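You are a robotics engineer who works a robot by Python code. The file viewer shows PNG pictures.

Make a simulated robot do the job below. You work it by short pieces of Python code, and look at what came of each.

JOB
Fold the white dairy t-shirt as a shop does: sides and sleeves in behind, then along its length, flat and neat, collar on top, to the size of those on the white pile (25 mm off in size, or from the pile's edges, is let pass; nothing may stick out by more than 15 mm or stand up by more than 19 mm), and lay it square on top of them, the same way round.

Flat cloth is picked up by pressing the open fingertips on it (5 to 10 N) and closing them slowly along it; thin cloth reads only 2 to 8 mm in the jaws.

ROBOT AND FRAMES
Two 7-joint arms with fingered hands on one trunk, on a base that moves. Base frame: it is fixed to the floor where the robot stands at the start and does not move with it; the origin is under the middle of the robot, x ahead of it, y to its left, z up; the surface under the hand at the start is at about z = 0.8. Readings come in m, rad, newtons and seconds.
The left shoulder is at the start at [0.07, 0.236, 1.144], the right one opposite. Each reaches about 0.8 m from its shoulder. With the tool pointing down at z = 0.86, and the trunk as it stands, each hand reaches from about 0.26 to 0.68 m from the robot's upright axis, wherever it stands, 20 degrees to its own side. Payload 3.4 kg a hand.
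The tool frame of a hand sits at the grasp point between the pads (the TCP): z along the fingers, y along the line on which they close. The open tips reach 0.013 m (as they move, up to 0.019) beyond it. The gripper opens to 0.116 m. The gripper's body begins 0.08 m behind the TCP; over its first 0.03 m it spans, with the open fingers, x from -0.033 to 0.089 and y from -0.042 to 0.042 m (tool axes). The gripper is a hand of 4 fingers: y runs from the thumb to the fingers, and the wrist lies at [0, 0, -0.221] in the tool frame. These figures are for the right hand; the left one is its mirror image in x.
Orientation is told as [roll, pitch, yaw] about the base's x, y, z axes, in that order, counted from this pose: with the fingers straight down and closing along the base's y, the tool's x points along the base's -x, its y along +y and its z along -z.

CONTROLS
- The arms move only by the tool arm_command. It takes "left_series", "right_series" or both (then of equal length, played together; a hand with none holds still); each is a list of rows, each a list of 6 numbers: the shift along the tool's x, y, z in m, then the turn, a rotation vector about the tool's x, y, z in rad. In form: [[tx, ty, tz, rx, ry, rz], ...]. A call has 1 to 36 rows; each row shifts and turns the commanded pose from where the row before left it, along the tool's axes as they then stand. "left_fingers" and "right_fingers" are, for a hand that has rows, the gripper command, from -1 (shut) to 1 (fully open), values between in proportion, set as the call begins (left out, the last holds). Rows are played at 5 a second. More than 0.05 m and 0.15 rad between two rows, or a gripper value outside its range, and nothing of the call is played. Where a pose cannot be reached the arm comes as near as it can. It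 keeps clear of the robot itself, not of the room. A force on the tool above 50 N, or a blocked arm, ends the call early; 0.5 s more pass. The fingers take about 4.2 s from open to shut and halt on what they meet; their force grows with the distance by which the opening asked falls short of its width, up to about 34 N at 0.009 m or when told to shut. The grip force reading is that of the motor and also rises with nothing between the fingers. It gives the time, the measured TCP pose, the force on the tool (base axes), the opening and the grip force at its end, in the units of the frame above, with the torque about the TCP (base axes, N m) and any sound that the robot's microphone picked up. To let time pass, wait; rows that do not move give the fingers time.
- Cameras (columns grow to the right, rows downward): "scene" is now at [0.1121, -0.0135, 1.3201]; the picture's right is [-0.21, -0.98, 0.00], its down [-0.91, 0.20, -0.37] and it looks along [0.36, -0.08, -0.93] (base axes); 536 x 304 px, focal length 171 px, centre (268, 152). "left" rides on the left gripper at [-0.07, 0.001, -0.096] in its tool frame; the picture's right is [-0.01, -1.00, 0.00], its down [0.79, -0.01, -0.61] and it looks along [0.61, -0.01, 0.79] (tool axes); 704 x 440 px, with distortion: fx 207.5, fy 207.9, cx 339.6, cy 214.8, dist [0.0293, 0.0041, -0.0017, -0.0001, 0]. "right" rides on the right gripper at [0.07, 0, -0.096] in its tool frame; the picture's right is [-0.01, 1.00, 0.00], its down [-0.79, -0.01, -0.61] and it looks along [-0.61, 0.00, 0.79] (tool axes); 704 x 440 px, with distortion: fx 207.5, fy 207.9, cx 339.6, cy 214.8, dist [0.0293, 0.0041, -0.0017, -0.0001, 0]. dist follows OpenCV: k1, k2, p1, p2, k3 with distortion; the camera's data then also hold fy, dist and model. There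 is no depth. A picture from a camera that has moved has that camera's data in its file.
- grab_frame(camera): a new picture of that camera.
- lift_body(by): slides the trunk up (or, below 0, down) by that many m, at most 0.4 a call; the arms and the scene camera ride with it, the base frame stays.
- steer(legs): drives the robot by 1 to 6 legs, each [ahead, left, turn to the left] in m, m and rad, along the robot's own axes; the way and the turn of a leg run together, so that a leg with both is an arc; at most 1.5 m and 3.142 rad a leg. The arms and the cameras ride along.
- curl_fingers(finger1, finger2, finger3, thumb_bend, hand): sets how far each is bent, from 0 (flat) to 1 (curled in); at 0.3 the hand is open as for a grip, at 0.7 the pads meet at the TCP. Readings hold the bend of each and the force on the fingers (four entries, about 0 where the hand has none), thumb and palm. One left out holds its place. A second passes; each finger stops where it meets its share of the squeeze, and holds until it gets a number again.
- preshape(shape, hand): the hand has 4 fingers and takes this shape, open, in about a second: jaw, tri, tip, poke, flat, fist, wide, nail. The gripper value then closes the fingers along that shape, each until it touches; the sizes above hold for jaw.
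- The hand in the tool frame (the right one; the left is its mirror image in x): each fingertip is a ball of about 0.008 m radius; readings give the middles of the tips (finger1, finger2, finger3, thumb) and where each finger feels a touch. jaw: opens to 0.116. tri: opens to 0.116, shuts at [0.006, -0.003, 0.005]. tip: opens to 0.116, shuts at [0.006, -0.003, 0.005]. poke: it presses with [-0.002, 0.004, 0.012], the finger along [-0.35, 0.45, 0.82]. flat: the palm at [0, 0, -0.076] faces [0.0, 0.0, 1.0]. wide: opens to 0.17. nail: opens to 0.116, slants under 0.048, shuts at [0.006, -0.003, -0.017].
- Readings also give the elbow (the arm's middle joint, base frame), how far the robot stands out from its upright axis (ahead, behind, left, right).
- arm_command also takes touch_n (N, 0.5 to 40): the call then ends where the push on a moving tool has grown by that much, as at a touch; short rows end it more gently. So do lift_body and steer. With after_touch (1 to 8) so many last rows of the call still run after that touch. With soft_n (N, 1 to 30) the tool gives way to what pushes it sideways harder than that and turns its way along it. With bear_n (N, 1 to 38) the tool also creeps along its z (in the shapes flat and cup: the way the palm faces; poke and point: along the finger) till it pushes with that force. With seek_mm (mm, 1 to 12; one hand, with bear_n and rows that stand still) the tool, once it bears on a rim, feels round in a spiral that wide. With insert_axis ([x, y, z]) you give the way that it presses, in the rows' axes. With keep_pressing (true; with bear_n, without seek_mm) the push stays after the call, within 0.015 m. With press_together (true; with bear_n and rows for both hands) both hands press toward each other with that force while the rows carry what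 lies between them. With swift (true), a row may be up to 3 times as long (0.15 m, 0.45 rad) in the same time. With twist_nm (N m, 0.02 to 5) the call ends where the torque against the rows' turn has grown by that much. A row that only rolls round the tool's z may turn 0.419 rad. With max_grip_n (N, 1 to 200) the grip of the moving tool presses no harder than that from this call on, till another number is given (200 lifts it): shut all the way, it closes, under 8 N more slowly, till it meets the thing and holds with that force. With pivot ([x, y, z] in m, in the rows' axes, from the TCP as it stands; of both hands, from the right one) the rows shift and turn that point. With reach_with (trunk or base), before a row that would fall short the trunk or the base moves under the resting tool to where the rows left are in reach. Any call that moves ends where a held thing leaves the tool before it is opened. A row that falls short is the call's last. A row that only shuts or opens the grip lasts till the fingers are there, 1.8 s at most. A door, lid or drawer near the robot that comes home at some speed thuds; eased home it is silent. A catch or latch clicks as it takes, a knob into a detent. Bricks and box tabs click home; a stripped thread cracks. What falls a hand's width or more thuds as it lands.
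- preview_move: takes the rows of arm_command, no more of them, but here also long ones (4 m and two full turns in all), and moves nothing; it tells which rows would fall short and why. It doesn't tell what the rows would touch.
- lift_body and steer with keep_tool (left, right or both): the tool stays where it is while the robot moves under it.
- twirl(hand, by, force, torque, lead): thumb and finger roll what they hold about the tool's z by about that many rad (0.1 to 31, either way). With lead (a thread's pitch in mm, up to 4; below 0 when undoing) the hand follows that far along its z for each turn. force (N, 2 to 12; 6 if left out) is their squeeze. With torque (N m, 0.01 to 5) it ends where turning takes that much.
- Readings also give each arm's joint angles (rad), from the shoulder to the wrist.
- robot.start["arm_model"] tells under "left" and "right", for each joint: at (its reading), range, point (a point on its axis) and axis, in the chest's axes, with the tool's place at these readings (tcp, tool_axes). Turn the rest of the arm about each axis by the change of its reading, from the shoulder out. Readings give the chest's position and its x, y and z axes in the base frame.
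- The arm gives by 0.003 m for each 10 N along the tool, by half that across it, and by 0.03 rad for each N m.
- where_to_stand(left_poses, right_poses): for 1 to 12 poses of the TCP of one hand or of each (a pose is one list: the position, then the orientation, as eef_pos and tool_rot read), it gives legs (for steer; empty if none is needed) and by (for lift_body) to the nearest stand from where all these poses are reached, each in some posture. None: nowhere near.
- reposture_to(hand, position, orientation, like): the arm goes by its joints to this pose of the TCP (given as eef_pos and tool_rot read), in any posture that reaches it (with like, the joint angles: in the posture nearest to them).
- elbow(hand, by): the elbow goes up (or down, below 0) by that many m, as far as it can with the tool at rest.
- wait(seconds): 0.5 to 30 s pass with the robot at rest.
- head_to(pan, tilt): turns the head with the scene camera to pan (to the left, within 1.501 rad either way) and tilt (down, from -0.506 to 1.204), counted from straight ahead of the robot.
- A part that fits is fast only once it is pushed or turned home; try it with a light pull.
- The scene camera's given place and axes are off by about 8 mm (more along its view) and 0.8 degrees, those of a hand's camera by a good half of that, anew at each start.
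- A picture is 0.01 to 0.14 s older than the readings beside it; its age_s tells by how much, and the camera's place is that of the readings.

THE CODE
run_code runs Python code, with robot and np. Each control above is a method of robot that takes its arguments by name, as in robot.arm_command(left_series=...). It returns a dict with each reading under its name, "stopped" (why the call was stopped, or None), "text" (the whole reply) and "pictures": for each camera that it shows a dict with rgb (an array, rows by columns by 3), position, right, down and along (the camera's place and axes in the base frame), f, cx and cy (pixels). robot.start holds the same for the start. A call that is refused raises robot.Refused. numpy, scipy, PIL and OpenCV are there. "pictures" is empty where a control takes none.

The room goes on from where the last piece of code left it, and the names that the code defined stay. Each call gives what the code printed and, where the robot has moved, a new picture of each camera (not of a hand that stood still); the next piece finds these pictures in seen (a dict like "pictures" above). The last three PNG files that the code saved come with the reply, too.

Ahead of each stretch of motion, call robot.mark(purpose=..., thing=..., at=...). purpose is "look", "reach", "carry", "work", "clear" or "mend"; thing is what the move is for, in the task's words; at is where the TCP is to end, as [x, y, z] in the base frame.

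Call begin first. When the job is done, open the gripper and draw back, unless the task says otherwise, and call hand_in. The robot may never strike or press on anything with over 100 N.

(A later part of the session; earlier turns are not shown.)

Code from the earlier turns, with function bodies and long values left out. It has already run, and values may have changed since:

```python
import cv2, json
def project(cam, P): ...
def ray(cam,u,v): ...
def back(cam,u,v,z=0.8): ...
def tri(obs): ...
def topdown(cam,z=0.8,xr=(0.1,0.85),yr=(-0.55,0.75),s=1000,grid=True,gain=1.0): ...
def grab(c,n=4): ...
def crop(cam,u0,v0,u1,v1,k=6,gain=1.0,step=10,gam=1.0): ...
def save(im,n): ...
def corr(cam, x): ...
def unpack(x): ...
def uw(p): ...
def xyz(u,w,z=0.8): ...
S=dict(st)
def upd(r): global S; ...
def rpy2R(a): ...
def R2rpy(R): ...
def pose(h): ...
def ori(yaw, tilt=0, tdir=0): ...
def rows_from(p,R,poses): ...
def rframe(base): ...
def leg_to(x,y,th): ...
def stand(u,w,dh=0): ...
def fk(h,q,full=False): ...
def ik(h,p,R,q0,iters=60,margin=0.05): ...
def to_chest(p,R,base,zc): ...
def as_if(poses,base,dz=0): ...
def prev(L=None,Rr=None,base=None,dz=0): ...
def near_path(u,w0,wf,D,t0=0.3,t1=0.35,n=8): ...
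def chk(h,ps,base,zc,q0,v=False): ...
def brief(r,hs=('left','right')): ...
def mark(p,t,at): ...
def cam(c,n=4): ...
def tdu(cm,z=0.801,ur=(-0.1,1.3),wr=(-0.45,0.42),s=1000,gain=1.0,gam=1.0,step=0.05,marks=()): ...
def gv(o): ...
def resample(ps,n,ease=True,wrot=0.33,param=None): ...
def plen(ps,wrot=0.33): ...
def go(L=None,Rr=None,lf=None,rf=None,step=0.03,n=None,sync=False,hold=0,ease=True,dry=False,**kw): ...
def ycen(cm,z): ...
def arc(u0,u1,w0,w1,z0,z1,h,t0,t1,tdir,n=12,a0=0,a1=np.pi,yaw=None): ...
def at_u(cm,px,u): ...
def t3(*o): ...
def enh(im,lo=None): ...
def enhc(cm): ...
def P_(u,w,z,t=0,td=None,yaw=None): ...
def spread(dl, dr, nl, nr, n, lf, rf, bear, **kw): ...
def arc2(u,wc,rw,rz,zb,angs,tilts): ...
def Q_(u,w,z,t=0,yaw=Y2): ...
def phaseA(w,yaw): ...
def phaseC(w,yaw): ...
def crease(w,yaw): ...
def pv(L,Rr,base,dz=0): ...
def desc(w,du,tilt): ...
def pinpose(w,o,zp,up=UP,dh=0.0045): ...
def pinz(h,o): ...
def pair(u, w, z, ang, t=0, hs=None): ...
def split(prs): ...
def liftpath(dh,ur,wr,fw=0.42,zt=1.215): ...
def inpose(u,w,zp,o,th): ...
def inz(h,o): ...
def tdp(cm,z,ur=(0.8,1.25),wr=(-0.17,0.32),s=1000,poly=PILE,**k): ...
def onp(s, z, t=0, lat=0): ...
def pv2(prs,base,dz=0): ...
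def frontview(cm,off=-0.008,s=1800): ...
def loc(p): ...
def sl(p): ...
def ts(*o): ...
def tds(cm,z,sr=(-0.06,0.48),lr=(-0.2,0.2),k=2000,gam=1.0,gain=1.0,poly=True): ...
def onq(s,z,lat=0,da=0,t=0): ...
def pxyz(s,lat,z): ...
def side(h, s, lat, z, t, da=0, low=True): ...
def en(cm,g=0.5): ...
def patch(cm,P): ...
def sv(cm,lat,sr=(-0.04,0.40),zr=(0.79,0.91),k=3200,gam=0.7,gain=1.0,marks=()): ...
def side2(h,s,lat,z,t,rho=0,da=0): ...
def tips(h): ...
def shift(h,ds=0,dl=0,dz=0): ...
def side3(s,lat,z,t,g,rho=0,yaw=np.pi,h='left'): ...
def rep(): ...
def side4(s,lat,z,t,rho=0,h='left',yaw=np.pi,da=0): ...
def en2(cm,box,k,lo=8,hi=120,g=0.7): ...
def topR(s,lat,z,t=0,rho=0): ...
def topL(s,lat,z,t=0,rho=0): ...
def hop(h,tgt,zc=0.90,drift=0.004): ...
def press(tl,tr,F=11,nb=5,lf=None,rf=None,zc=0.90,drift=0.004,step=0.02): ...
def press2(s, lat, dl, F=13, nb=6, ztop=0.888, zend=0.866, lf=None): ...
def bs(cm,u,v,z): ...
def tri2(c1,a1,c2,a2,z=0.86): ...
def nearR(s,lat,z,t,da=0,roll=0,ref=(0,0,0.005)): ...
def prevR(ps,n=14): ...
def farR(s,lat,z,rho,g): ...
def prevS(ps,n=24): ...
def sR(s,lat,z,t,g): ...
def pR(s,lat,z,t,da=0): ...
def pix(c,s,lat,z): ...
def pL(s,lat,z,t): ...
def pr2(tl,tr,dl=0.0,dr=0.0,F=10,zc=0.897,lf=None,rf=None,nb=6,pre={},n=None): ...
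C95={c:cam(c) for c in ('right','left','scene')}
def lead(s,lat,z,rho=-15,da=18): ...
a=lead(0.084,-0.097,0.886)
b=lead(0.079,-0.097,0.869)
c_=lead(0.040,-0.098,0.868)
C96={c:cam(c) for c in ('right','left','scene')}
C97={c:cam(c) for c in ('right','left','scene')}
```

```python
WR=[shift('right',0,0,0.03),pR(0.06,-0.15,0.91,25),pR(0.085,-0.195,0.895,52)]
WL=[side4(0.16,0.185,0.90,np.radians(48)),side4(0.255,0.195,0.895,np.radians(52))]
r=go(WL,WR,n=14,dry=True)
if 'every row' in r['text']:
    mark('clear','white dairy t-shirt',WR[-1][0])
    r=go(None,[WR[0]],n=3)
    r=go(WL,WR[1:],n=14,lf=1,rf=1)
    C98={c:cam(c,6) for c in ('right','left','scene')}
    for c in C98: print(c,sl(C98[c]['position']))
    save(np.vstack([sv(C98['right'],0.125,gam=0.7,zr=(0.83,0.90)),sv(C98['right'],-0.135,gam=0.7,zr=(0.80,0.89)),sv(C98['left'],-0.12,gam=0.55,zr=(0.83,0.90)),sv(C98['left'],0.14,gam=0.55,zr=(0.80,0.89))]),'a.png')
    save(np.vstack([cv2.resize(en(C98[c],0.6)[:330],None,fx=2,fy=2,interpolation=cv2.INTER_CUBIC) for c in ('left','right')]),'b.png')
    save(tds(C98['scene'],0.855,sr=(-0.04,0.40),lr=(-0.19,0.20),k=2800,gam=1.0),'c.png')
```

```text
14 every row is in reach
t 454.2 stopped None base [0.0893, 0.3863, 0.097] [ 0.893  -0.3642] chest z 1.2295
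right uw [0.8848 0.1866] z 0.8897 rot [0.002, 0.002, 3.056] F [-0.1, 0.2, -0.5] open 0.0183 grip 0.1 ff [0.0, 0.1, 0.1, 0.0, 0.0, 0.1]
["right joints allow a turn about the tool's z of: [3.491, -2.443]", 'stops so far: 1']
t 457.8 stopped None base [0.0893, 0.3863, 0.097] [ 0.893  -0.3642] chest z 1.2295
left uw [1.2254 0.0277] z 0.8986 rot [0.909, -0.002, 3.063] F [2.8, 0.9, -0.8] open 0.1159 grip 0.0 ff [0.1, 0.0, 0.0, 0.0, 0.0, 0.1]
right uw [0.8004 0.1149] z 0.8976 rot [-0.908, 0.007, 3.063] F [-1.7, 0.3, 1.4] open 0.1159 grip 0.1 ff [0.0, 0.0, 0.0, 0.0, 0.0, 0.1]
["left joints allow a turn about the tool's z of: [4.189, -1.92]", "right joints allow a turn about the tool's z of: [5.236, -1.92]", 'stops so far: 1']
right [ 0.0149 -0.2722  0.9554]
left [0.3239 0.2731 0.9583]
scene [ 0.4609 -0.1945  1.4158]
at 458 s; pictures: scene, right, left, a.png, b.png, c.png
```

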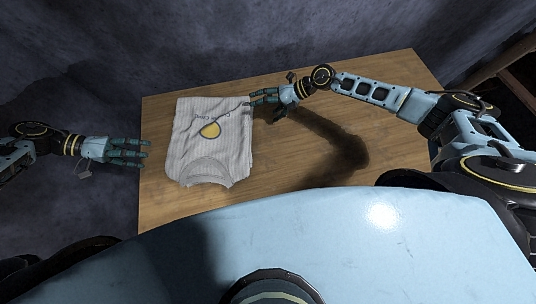

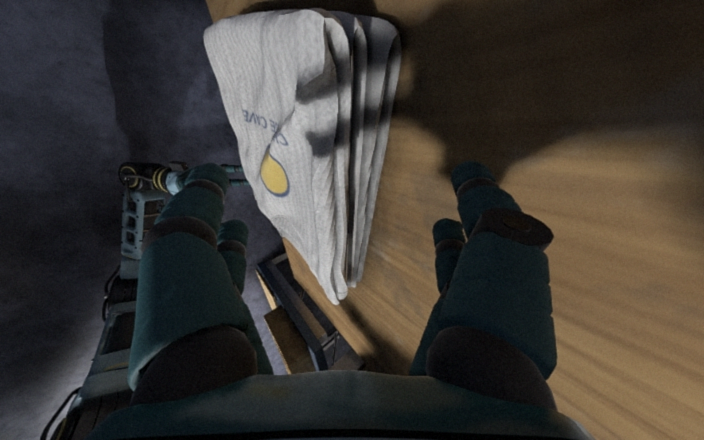

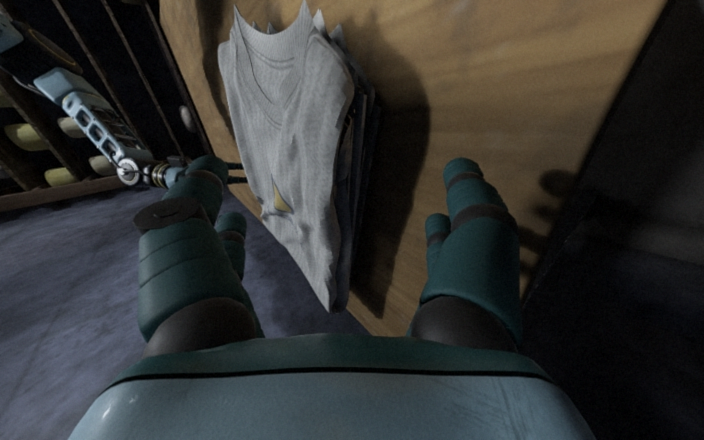

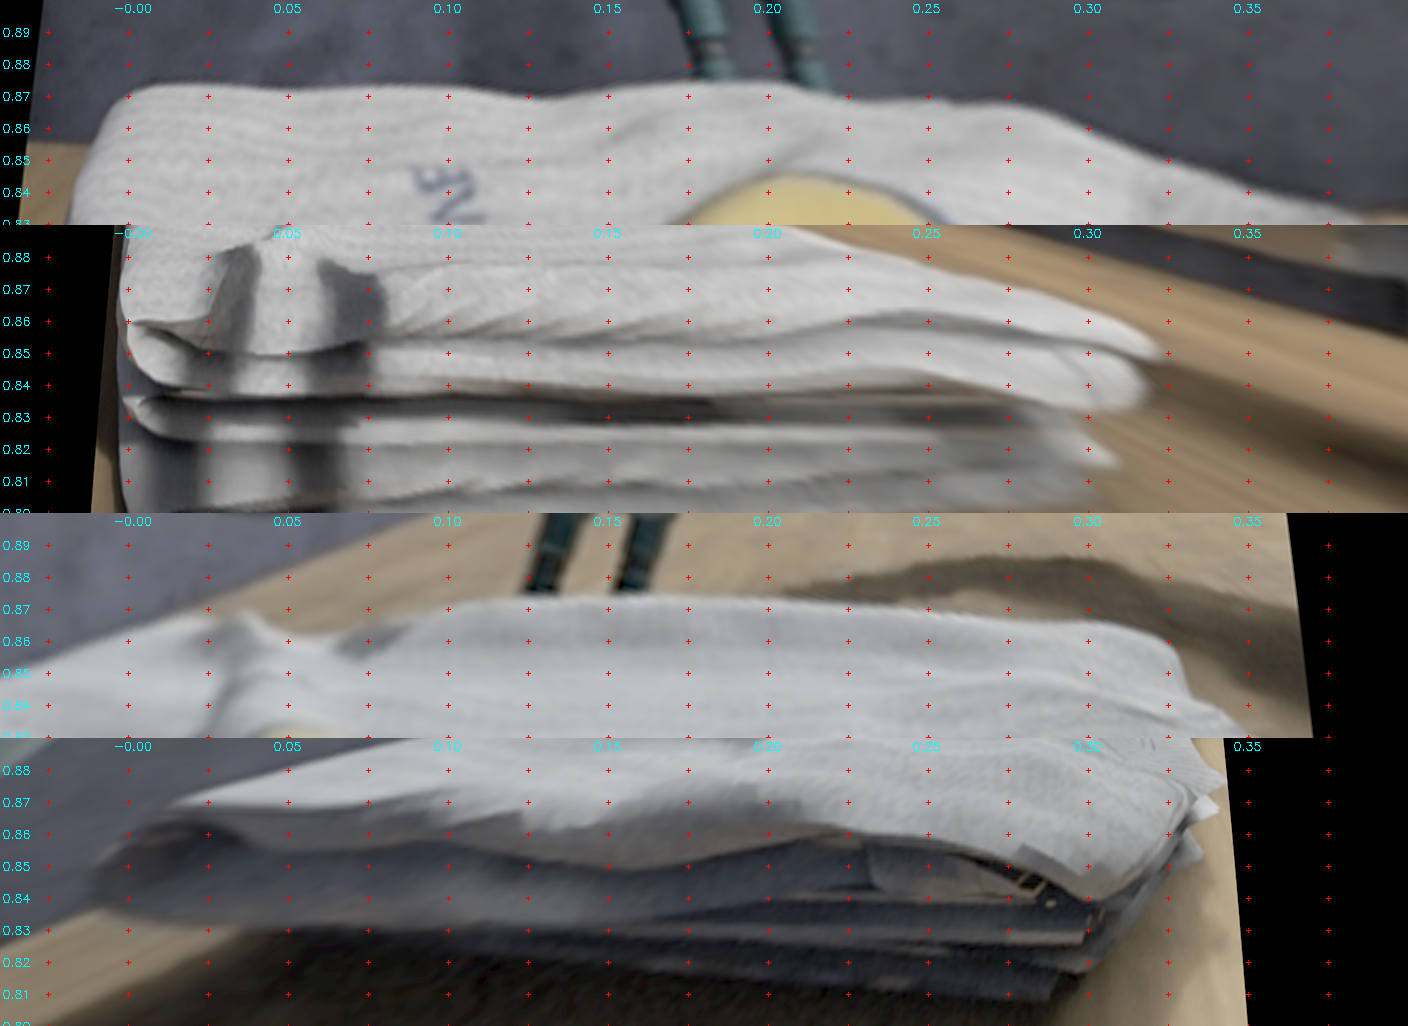

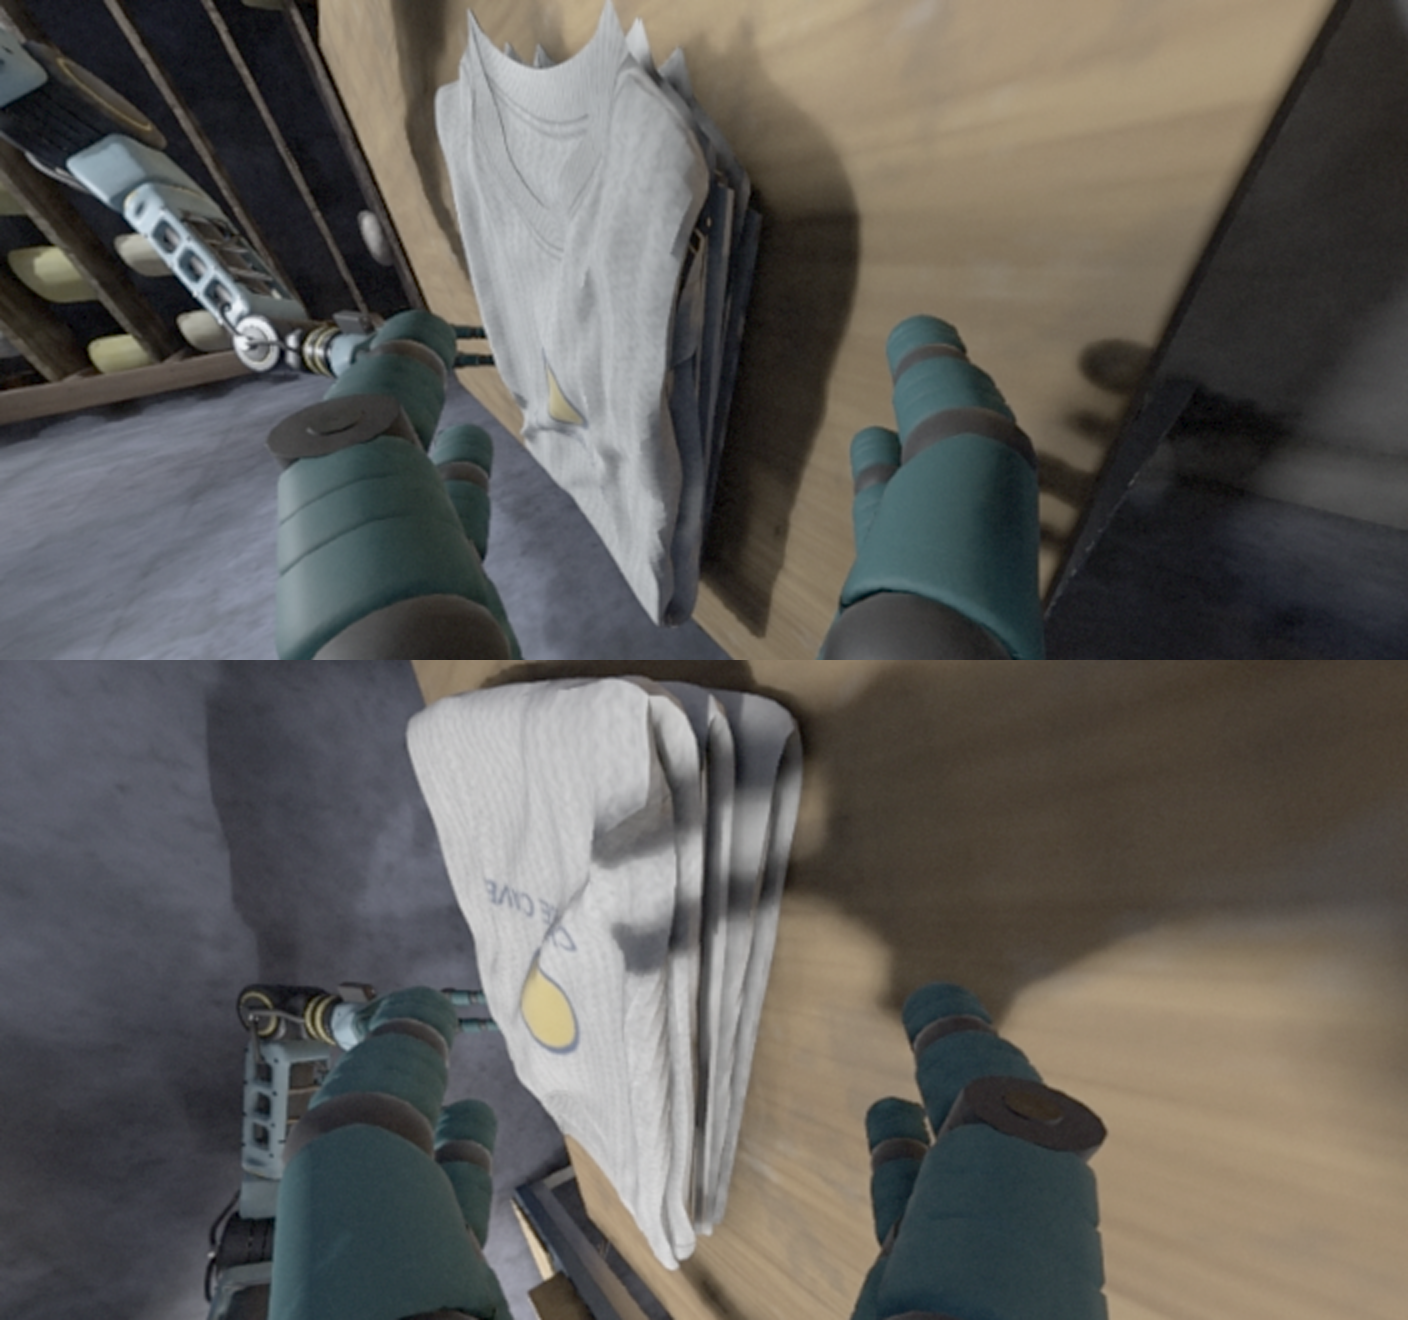

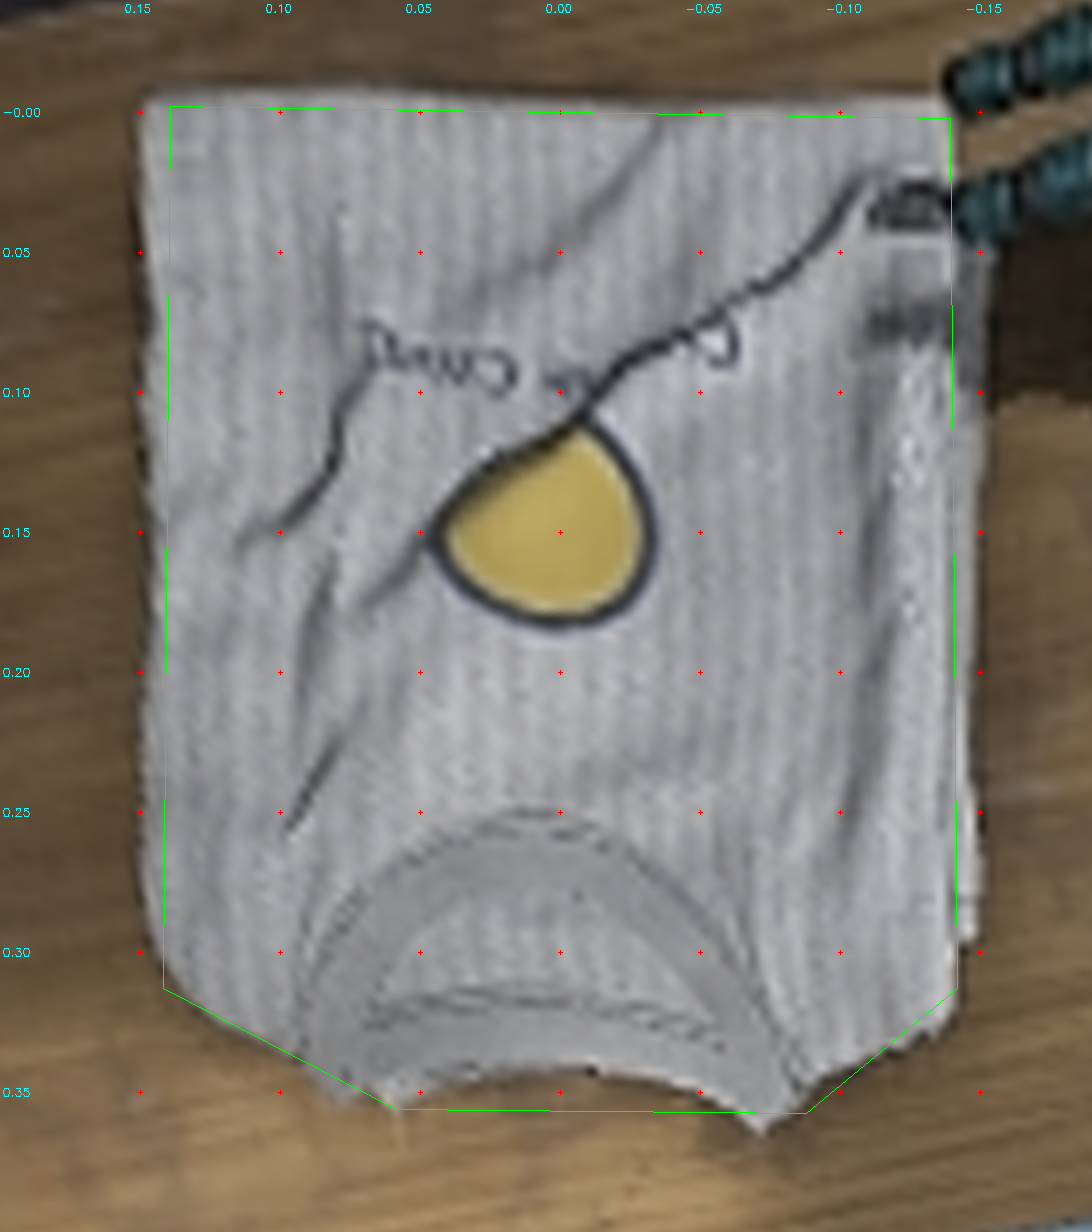

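```python
save(crop(C98['left'],210,0,390,140,k=8,gam=0.6,step=10),'a.png')
save(crop(C98['right'],290,0,410,110,k=10,gam=0.7,step=10),'b.png')
save(crop(C98['scene'],160,150,260,195,k=14,gam=0.9,step=5),'c.png')
```

```text
at 458 s; pictures: a.png, b.png, c.png
```

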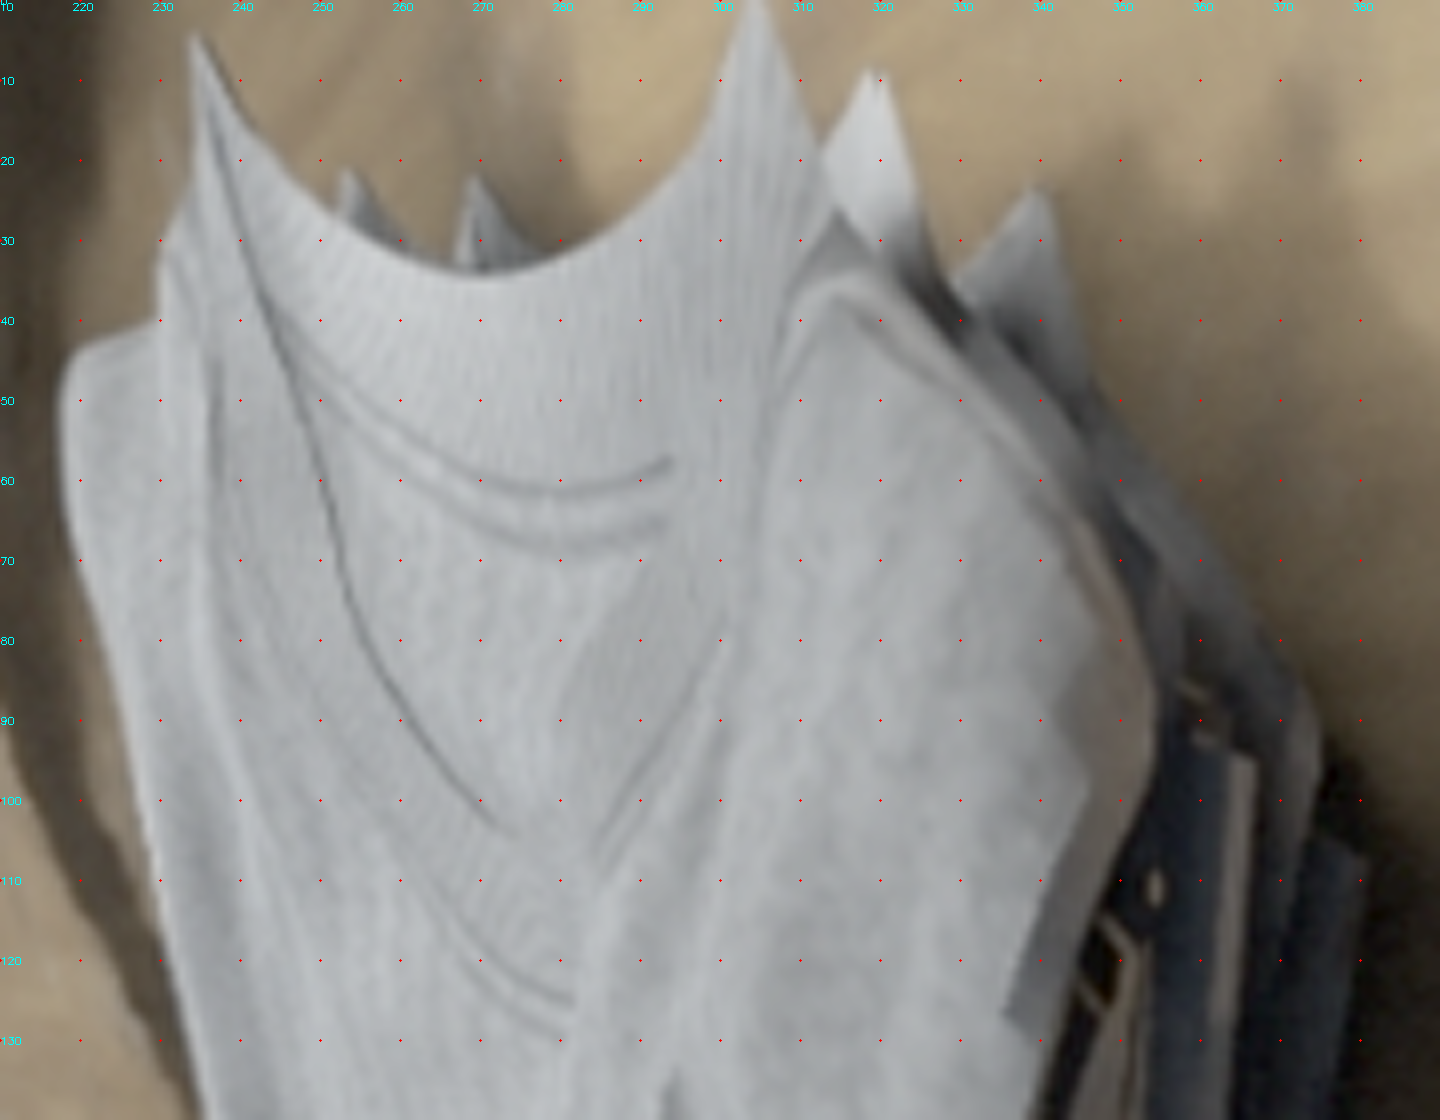

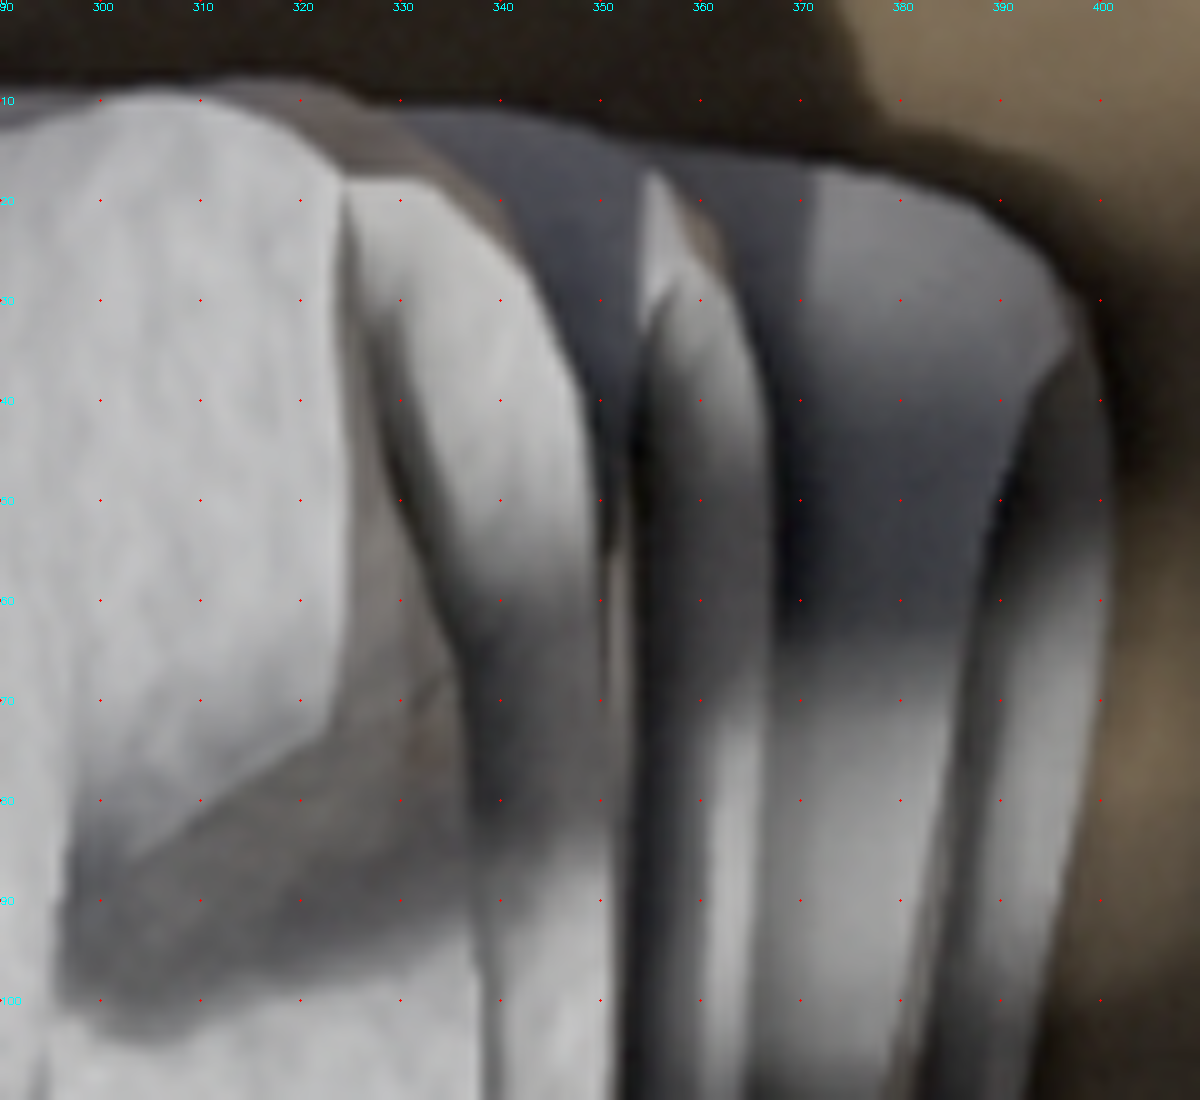

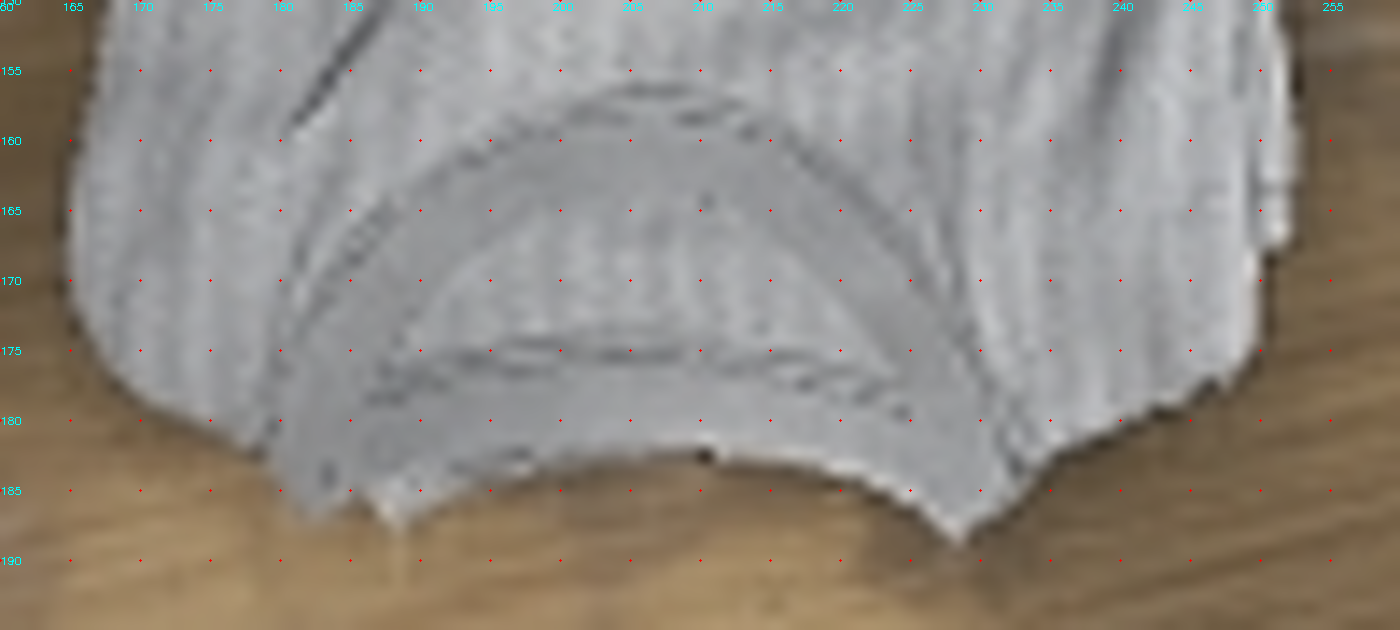

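```python
L_,R_,Sc=C98['left'],C98['right'],C98['scene']
print('my R tip',ts((L_,234.3,4),(Sc,228.5,189)))
print('my L tip',ts((L_,304.5,-2),(Sc,182.3,187.3)))
print('pile L tip',ts((L_,319.5,8),(Sc,188.3,188.3)))
for nm,uv,z in (('pile R tip',(253.3,21),0.819),('pile2 R tip',(269,21.5),0.801),('pile2 L tip',(339,22.5),0.803)): print(nm,sl(back(L_,*uv,z)))
# far crease silhouette in right camera
im=R_['rgb'].astype(float).mean(2)
for u in range(215,335,12):
    col=im[:40,u]; g=np.diff(col); v=int(np.argmax(np.abs(g)))+1
    print(u,v,[sl(back(R_,u+0.5,v,z))[:2].tolist() for z in (0.845,0.855)])
save(np.vstack([tds(R_,0.85,sr=(-0.04,0.03),lr=(-0.17,0.17),k=4000,gam=0.6),tds(C97['right'],0.85,sr=(-0.04,0.03),lr=(-0.17,0.17),k=4000,gam=0.5),tds(C97['right'],0.828,sr=(-0.04,0.03),lr=(-0.17,0.17),k=4000,gam=0.5),tds(Sc,0.858,sr=(-0.04,0.03),lr=(-0.17,0.17),k=4000,gam=0.8)]),'a.png')
save(np.hstack([tds(L_,z,sr=(-0.03,0.36),lr=(0.10,0.18),k=3400,gam=0.45) for z in (0.835,0.845)]+[tds(R_,z,sr=(-0.03,0.36),lr=(-0.18,-0.10),k=3400,gam=0.7) for z in (0.838,0.848)]),'b.png')
```

```text
my R tip (array([ 0.3625, -0.069 ,  0.8419]), array([0.0009, 0.0009]))
my L tip (array([0.3525, 0.0847, 0.8428]), array([0.0001, 0.0001]))
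pile L tip (array([0.3514, 0.0734, 0.8221]), array([0.0014, 0.0014]))
pile R tip [ 0.3505 -0.0812  0.819 ]
pile2 R tip [ 0.351  -0.0746  0.801 ]
pile2 L tip [0.3428 0.0745 0.803 ]
215 24 [[-0.0131, 0.1522], [-0.0106, 0.1138]]
227 19 [[-0.0146, 0.0929], [-0.0119, 0.0598]]
239 15 [[-0.015, 0.0474], [-0.0123, 0.0185]]
251 13 [[-0.014, 0.0118], [-0.0114, -0.0139]]
263 12 [[-0.0126, -0.0175], [-0.0101, -0.0406]]
275 10 [[-0.0118, -0.0428], [-0.0094, -0.0636]]
287 14 [[-0.0081, -0.0632], [-0.006, -0.0822]]
299 10 [[-0.0087, -0.0826], [-0.0065, -0.0998]]
311 10 [[-0.0074, -0.099], [-0.0053, -0.1147]]
323 17 [[-0.003, -0.1133], [-0.0014, -0.1277]]
at 458 s; pictures: a.png, b.png
```

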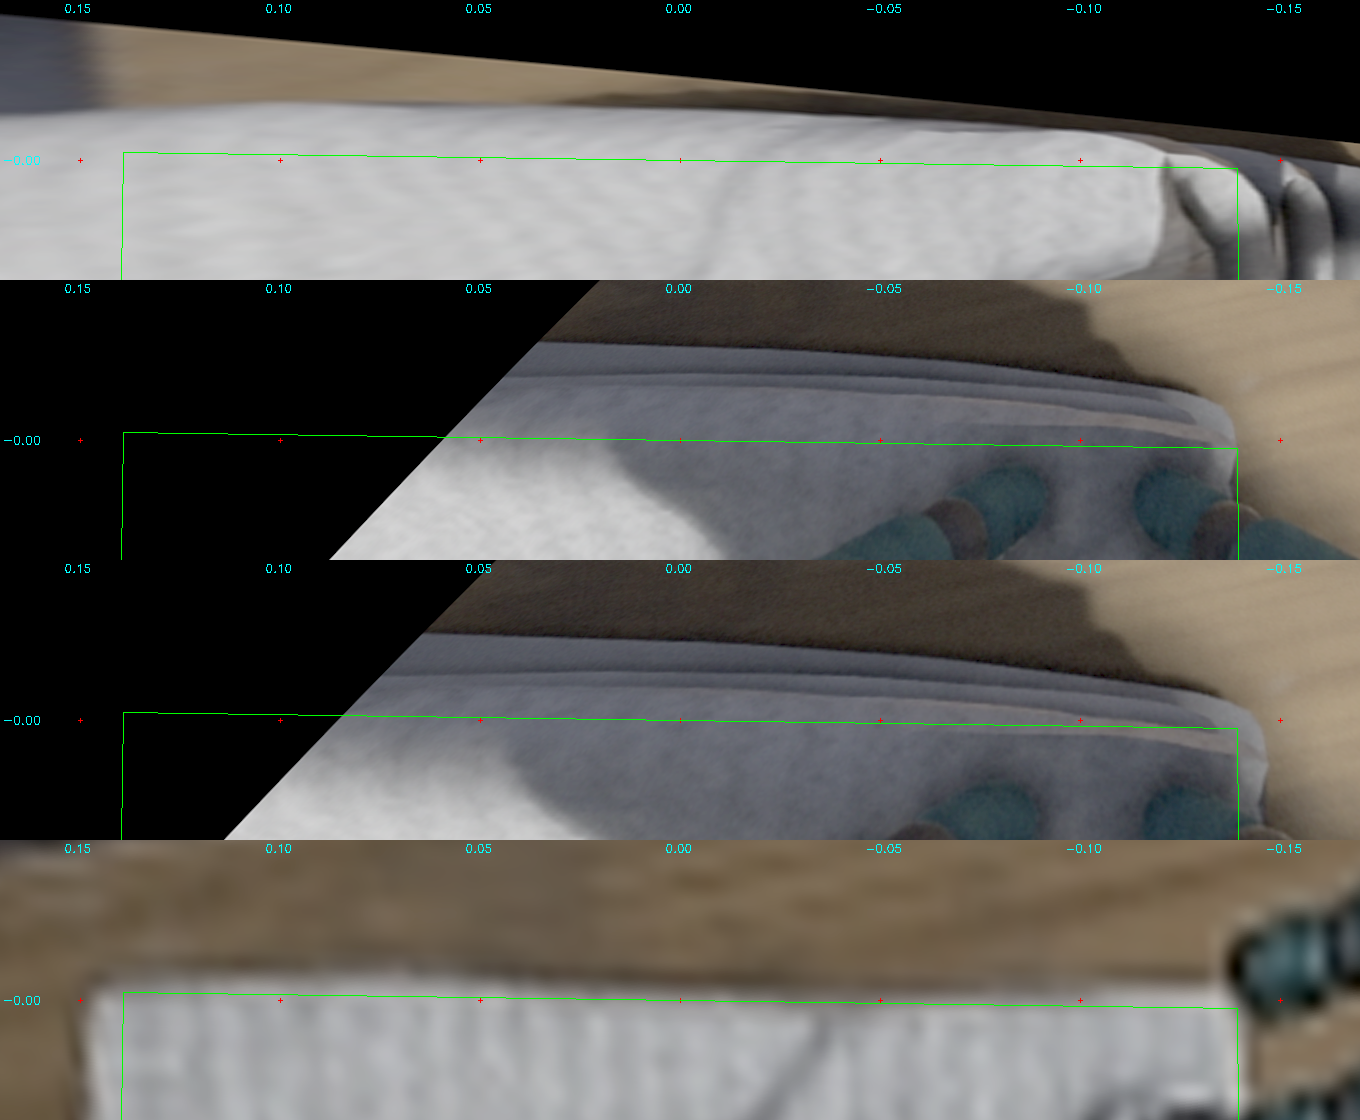

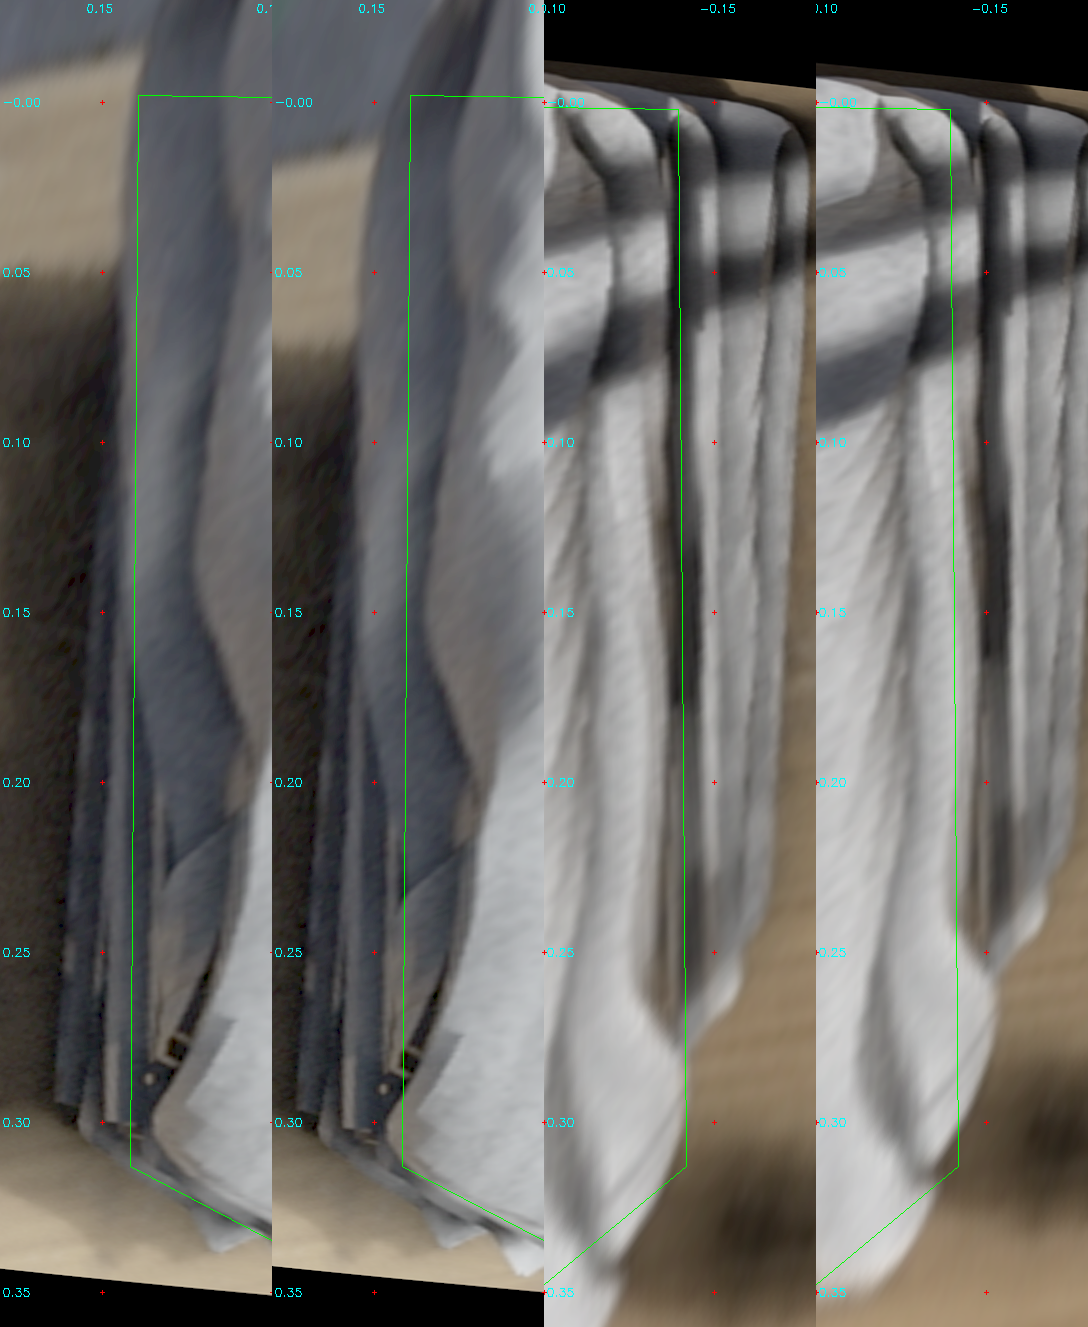

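```python
pre={'left':[side4(0.225,0.165,0.915,np.radians(28))],'right':[pR(0.14,-0.165,0.915,28)]}
pr2((0.183,0.119,0.863),(0.205,-0.117,0.860),dl=0.001,dr=0.001,F=16,lf=gv(0.006),rf=gv(0.004),pre=pre,n=24,nb=10,zc=0.902)
C99={c:cam(c) for c in ('right','left','scene')}
save(np.hstack([tds(C99['left'],0.85,sr=(-0.03,0.36),lr=(0.06,0.17),k=3400,gam=0.55),tds(C99['right'],0.85,sr=(-0.03,0.36),lr=(-0.17,-0.06),k=3400,gam=0.7)]),'a.png')
```

```text
24 every row is in reach
t 463.0 stopped None base [0.0893, 0.3863, 0.097] [ 0.893  -0.3642] chest z 1.2291
left uw [1.132  0.0818] z 0.868 rot [0.004, -0.002, 3.054] F [0.1, -0.6, 2.3] open 0.0059 grip 0.0 ff [0.0, 0.0, 0.0, 0.0, 0.0, 0.1]
right uw [0.9064 0.0126] z 0.866 rot [0.0, -0.002, 3.056] F [0.4, 0.2, 1.7] open 0.0021 grip 0.2 ff [0.1, 0.0, 0.0, 0.1, 0.0, 0.0]
["left joints allow a turn about the tool's z of: [5.236, -0.698]", "right joints allow a turn about the tool's z of: [3.491, -3.142]", 'stops so far: 1']
t 465.6 stopped None base [0.0893, 0.3863, 0.097] [ 0.893  -0.3642] chest z 1.2292
left uw [1.131  0.0817] z 0.8604 rot [-0.003, 0.003, 3.056] F [0.7, 0.4, 16.4] open 0.0069 grip 0.0 ff [0.1, 0.0, 0.0, 0.1, 0.0, 0.0]
right uw [0.907  0.0126] z 0.8578 rot [-0.005, 0.002, 3.058] F [-0.6, -1.0, 14.4] open 0.0055 grip 7.0 ff [0.0, 0.1, 0.0, 0.0, 0.1, 0.0]
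left [[0.203, 0.108, 0.856], [0.164, 0.107, 0.856], [0.165, 0.128, 0.856], [0.202, 0.128, 0.856]]
right [[0.188, -0.12, 0.856], [0.225, -0.122, 0.855], [0.225, -0.112, 0.856], [0.187, -0.109, 0.855]]
at 466 s; pictures: scene, right, left, a.png
```

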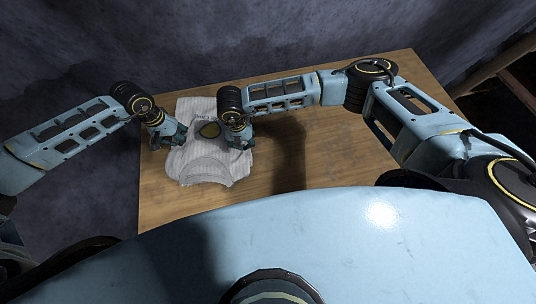

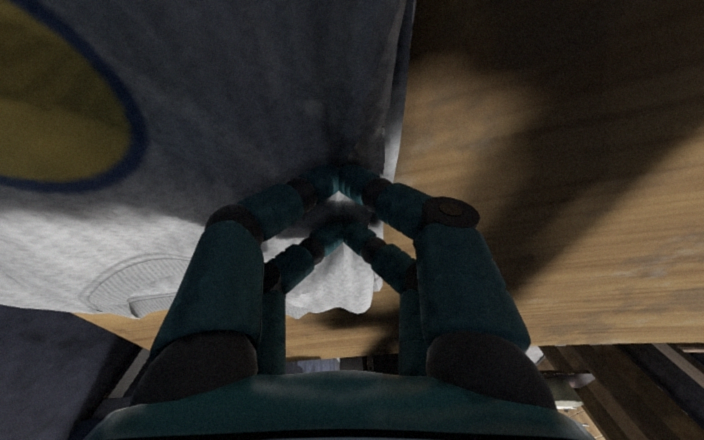

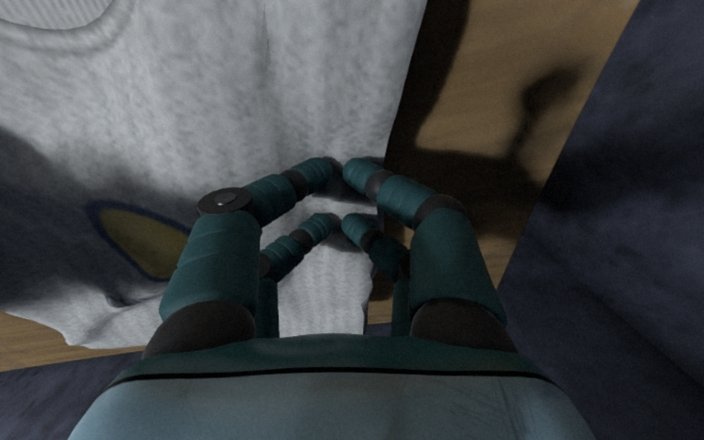

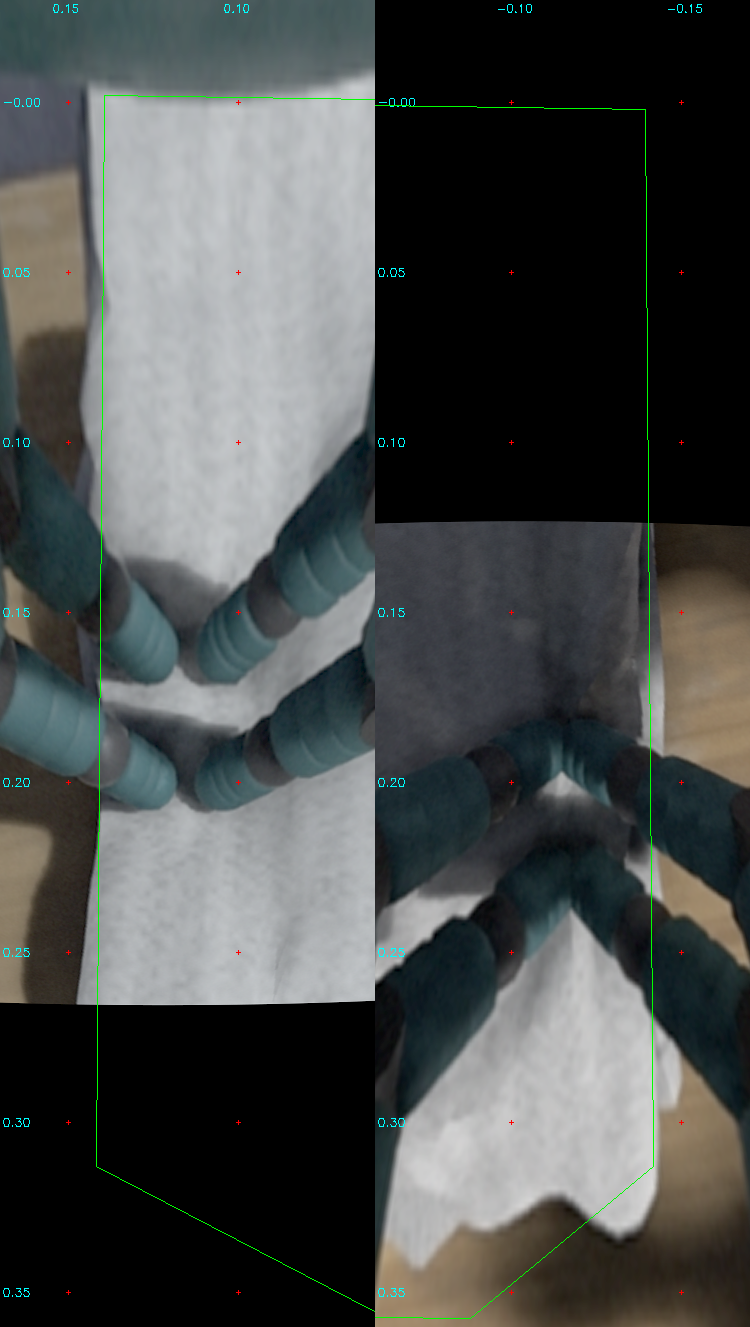

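```python
mark('clear','white dairy t-shirt',pose('right')[0]+[0,0,0.03])
r=go([shift('left',0,0,0.028)],[shift('right',0,0,0.028)],n=4)
C100={c:cam(c) for c in ('right','left')}
save(np.hstack([crop(C100['left'],220,60,460,340,k=3,gam=0.55,step=20),crop(C100['right'],220,60,460,340,k=3,gam=0.6,step=20)]),'a.png')
save(np.vstack([sv(C100['right'],0.125,gam=0.7,zr=(0.83,0.90)),sv(C100['left'],-0.12,gam=0.55,zr=(0.83,0.90))]),'b.png')
```

```text
t 467.2 stopped stopped in row 4 (right hand): the held thing left the tool; the commanded pose is now the measured one base [0.0893, 0.3863, 0.097] [ 0.893  -0.3642] chest z 1.229
left uw [1.1316 0.0821] z 0.8826 rot [-0.003, 0.0, 3.054] F [0.2, -0.8, 0.4] open 0.0069 grip 0.1 ff [0.0, 0.0, 0.0, 0.0, 0.1, 0.1]
right uw [0.9073 0.0132] z 0.8811 rot [-0.002, -0.002, 3.056] F [-0.3, 0.1, -0.6] open 0.0036 grip 0.0 ff [0.0, 0.0, 0.0, 0.1, 0.0, 0.0]
["left joints allow a turn about the tool's z of: [5.236, -0.698]", "right joints allow a turn about the tool's z of: [3.316, -3.142]", 'stops so far: 1', 'stopped in row 4 (right hand): the held thing left the tool; the commanded pose is now the measured one']
at 467 s; pictures: scene, right, left, a.png, b.png
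```

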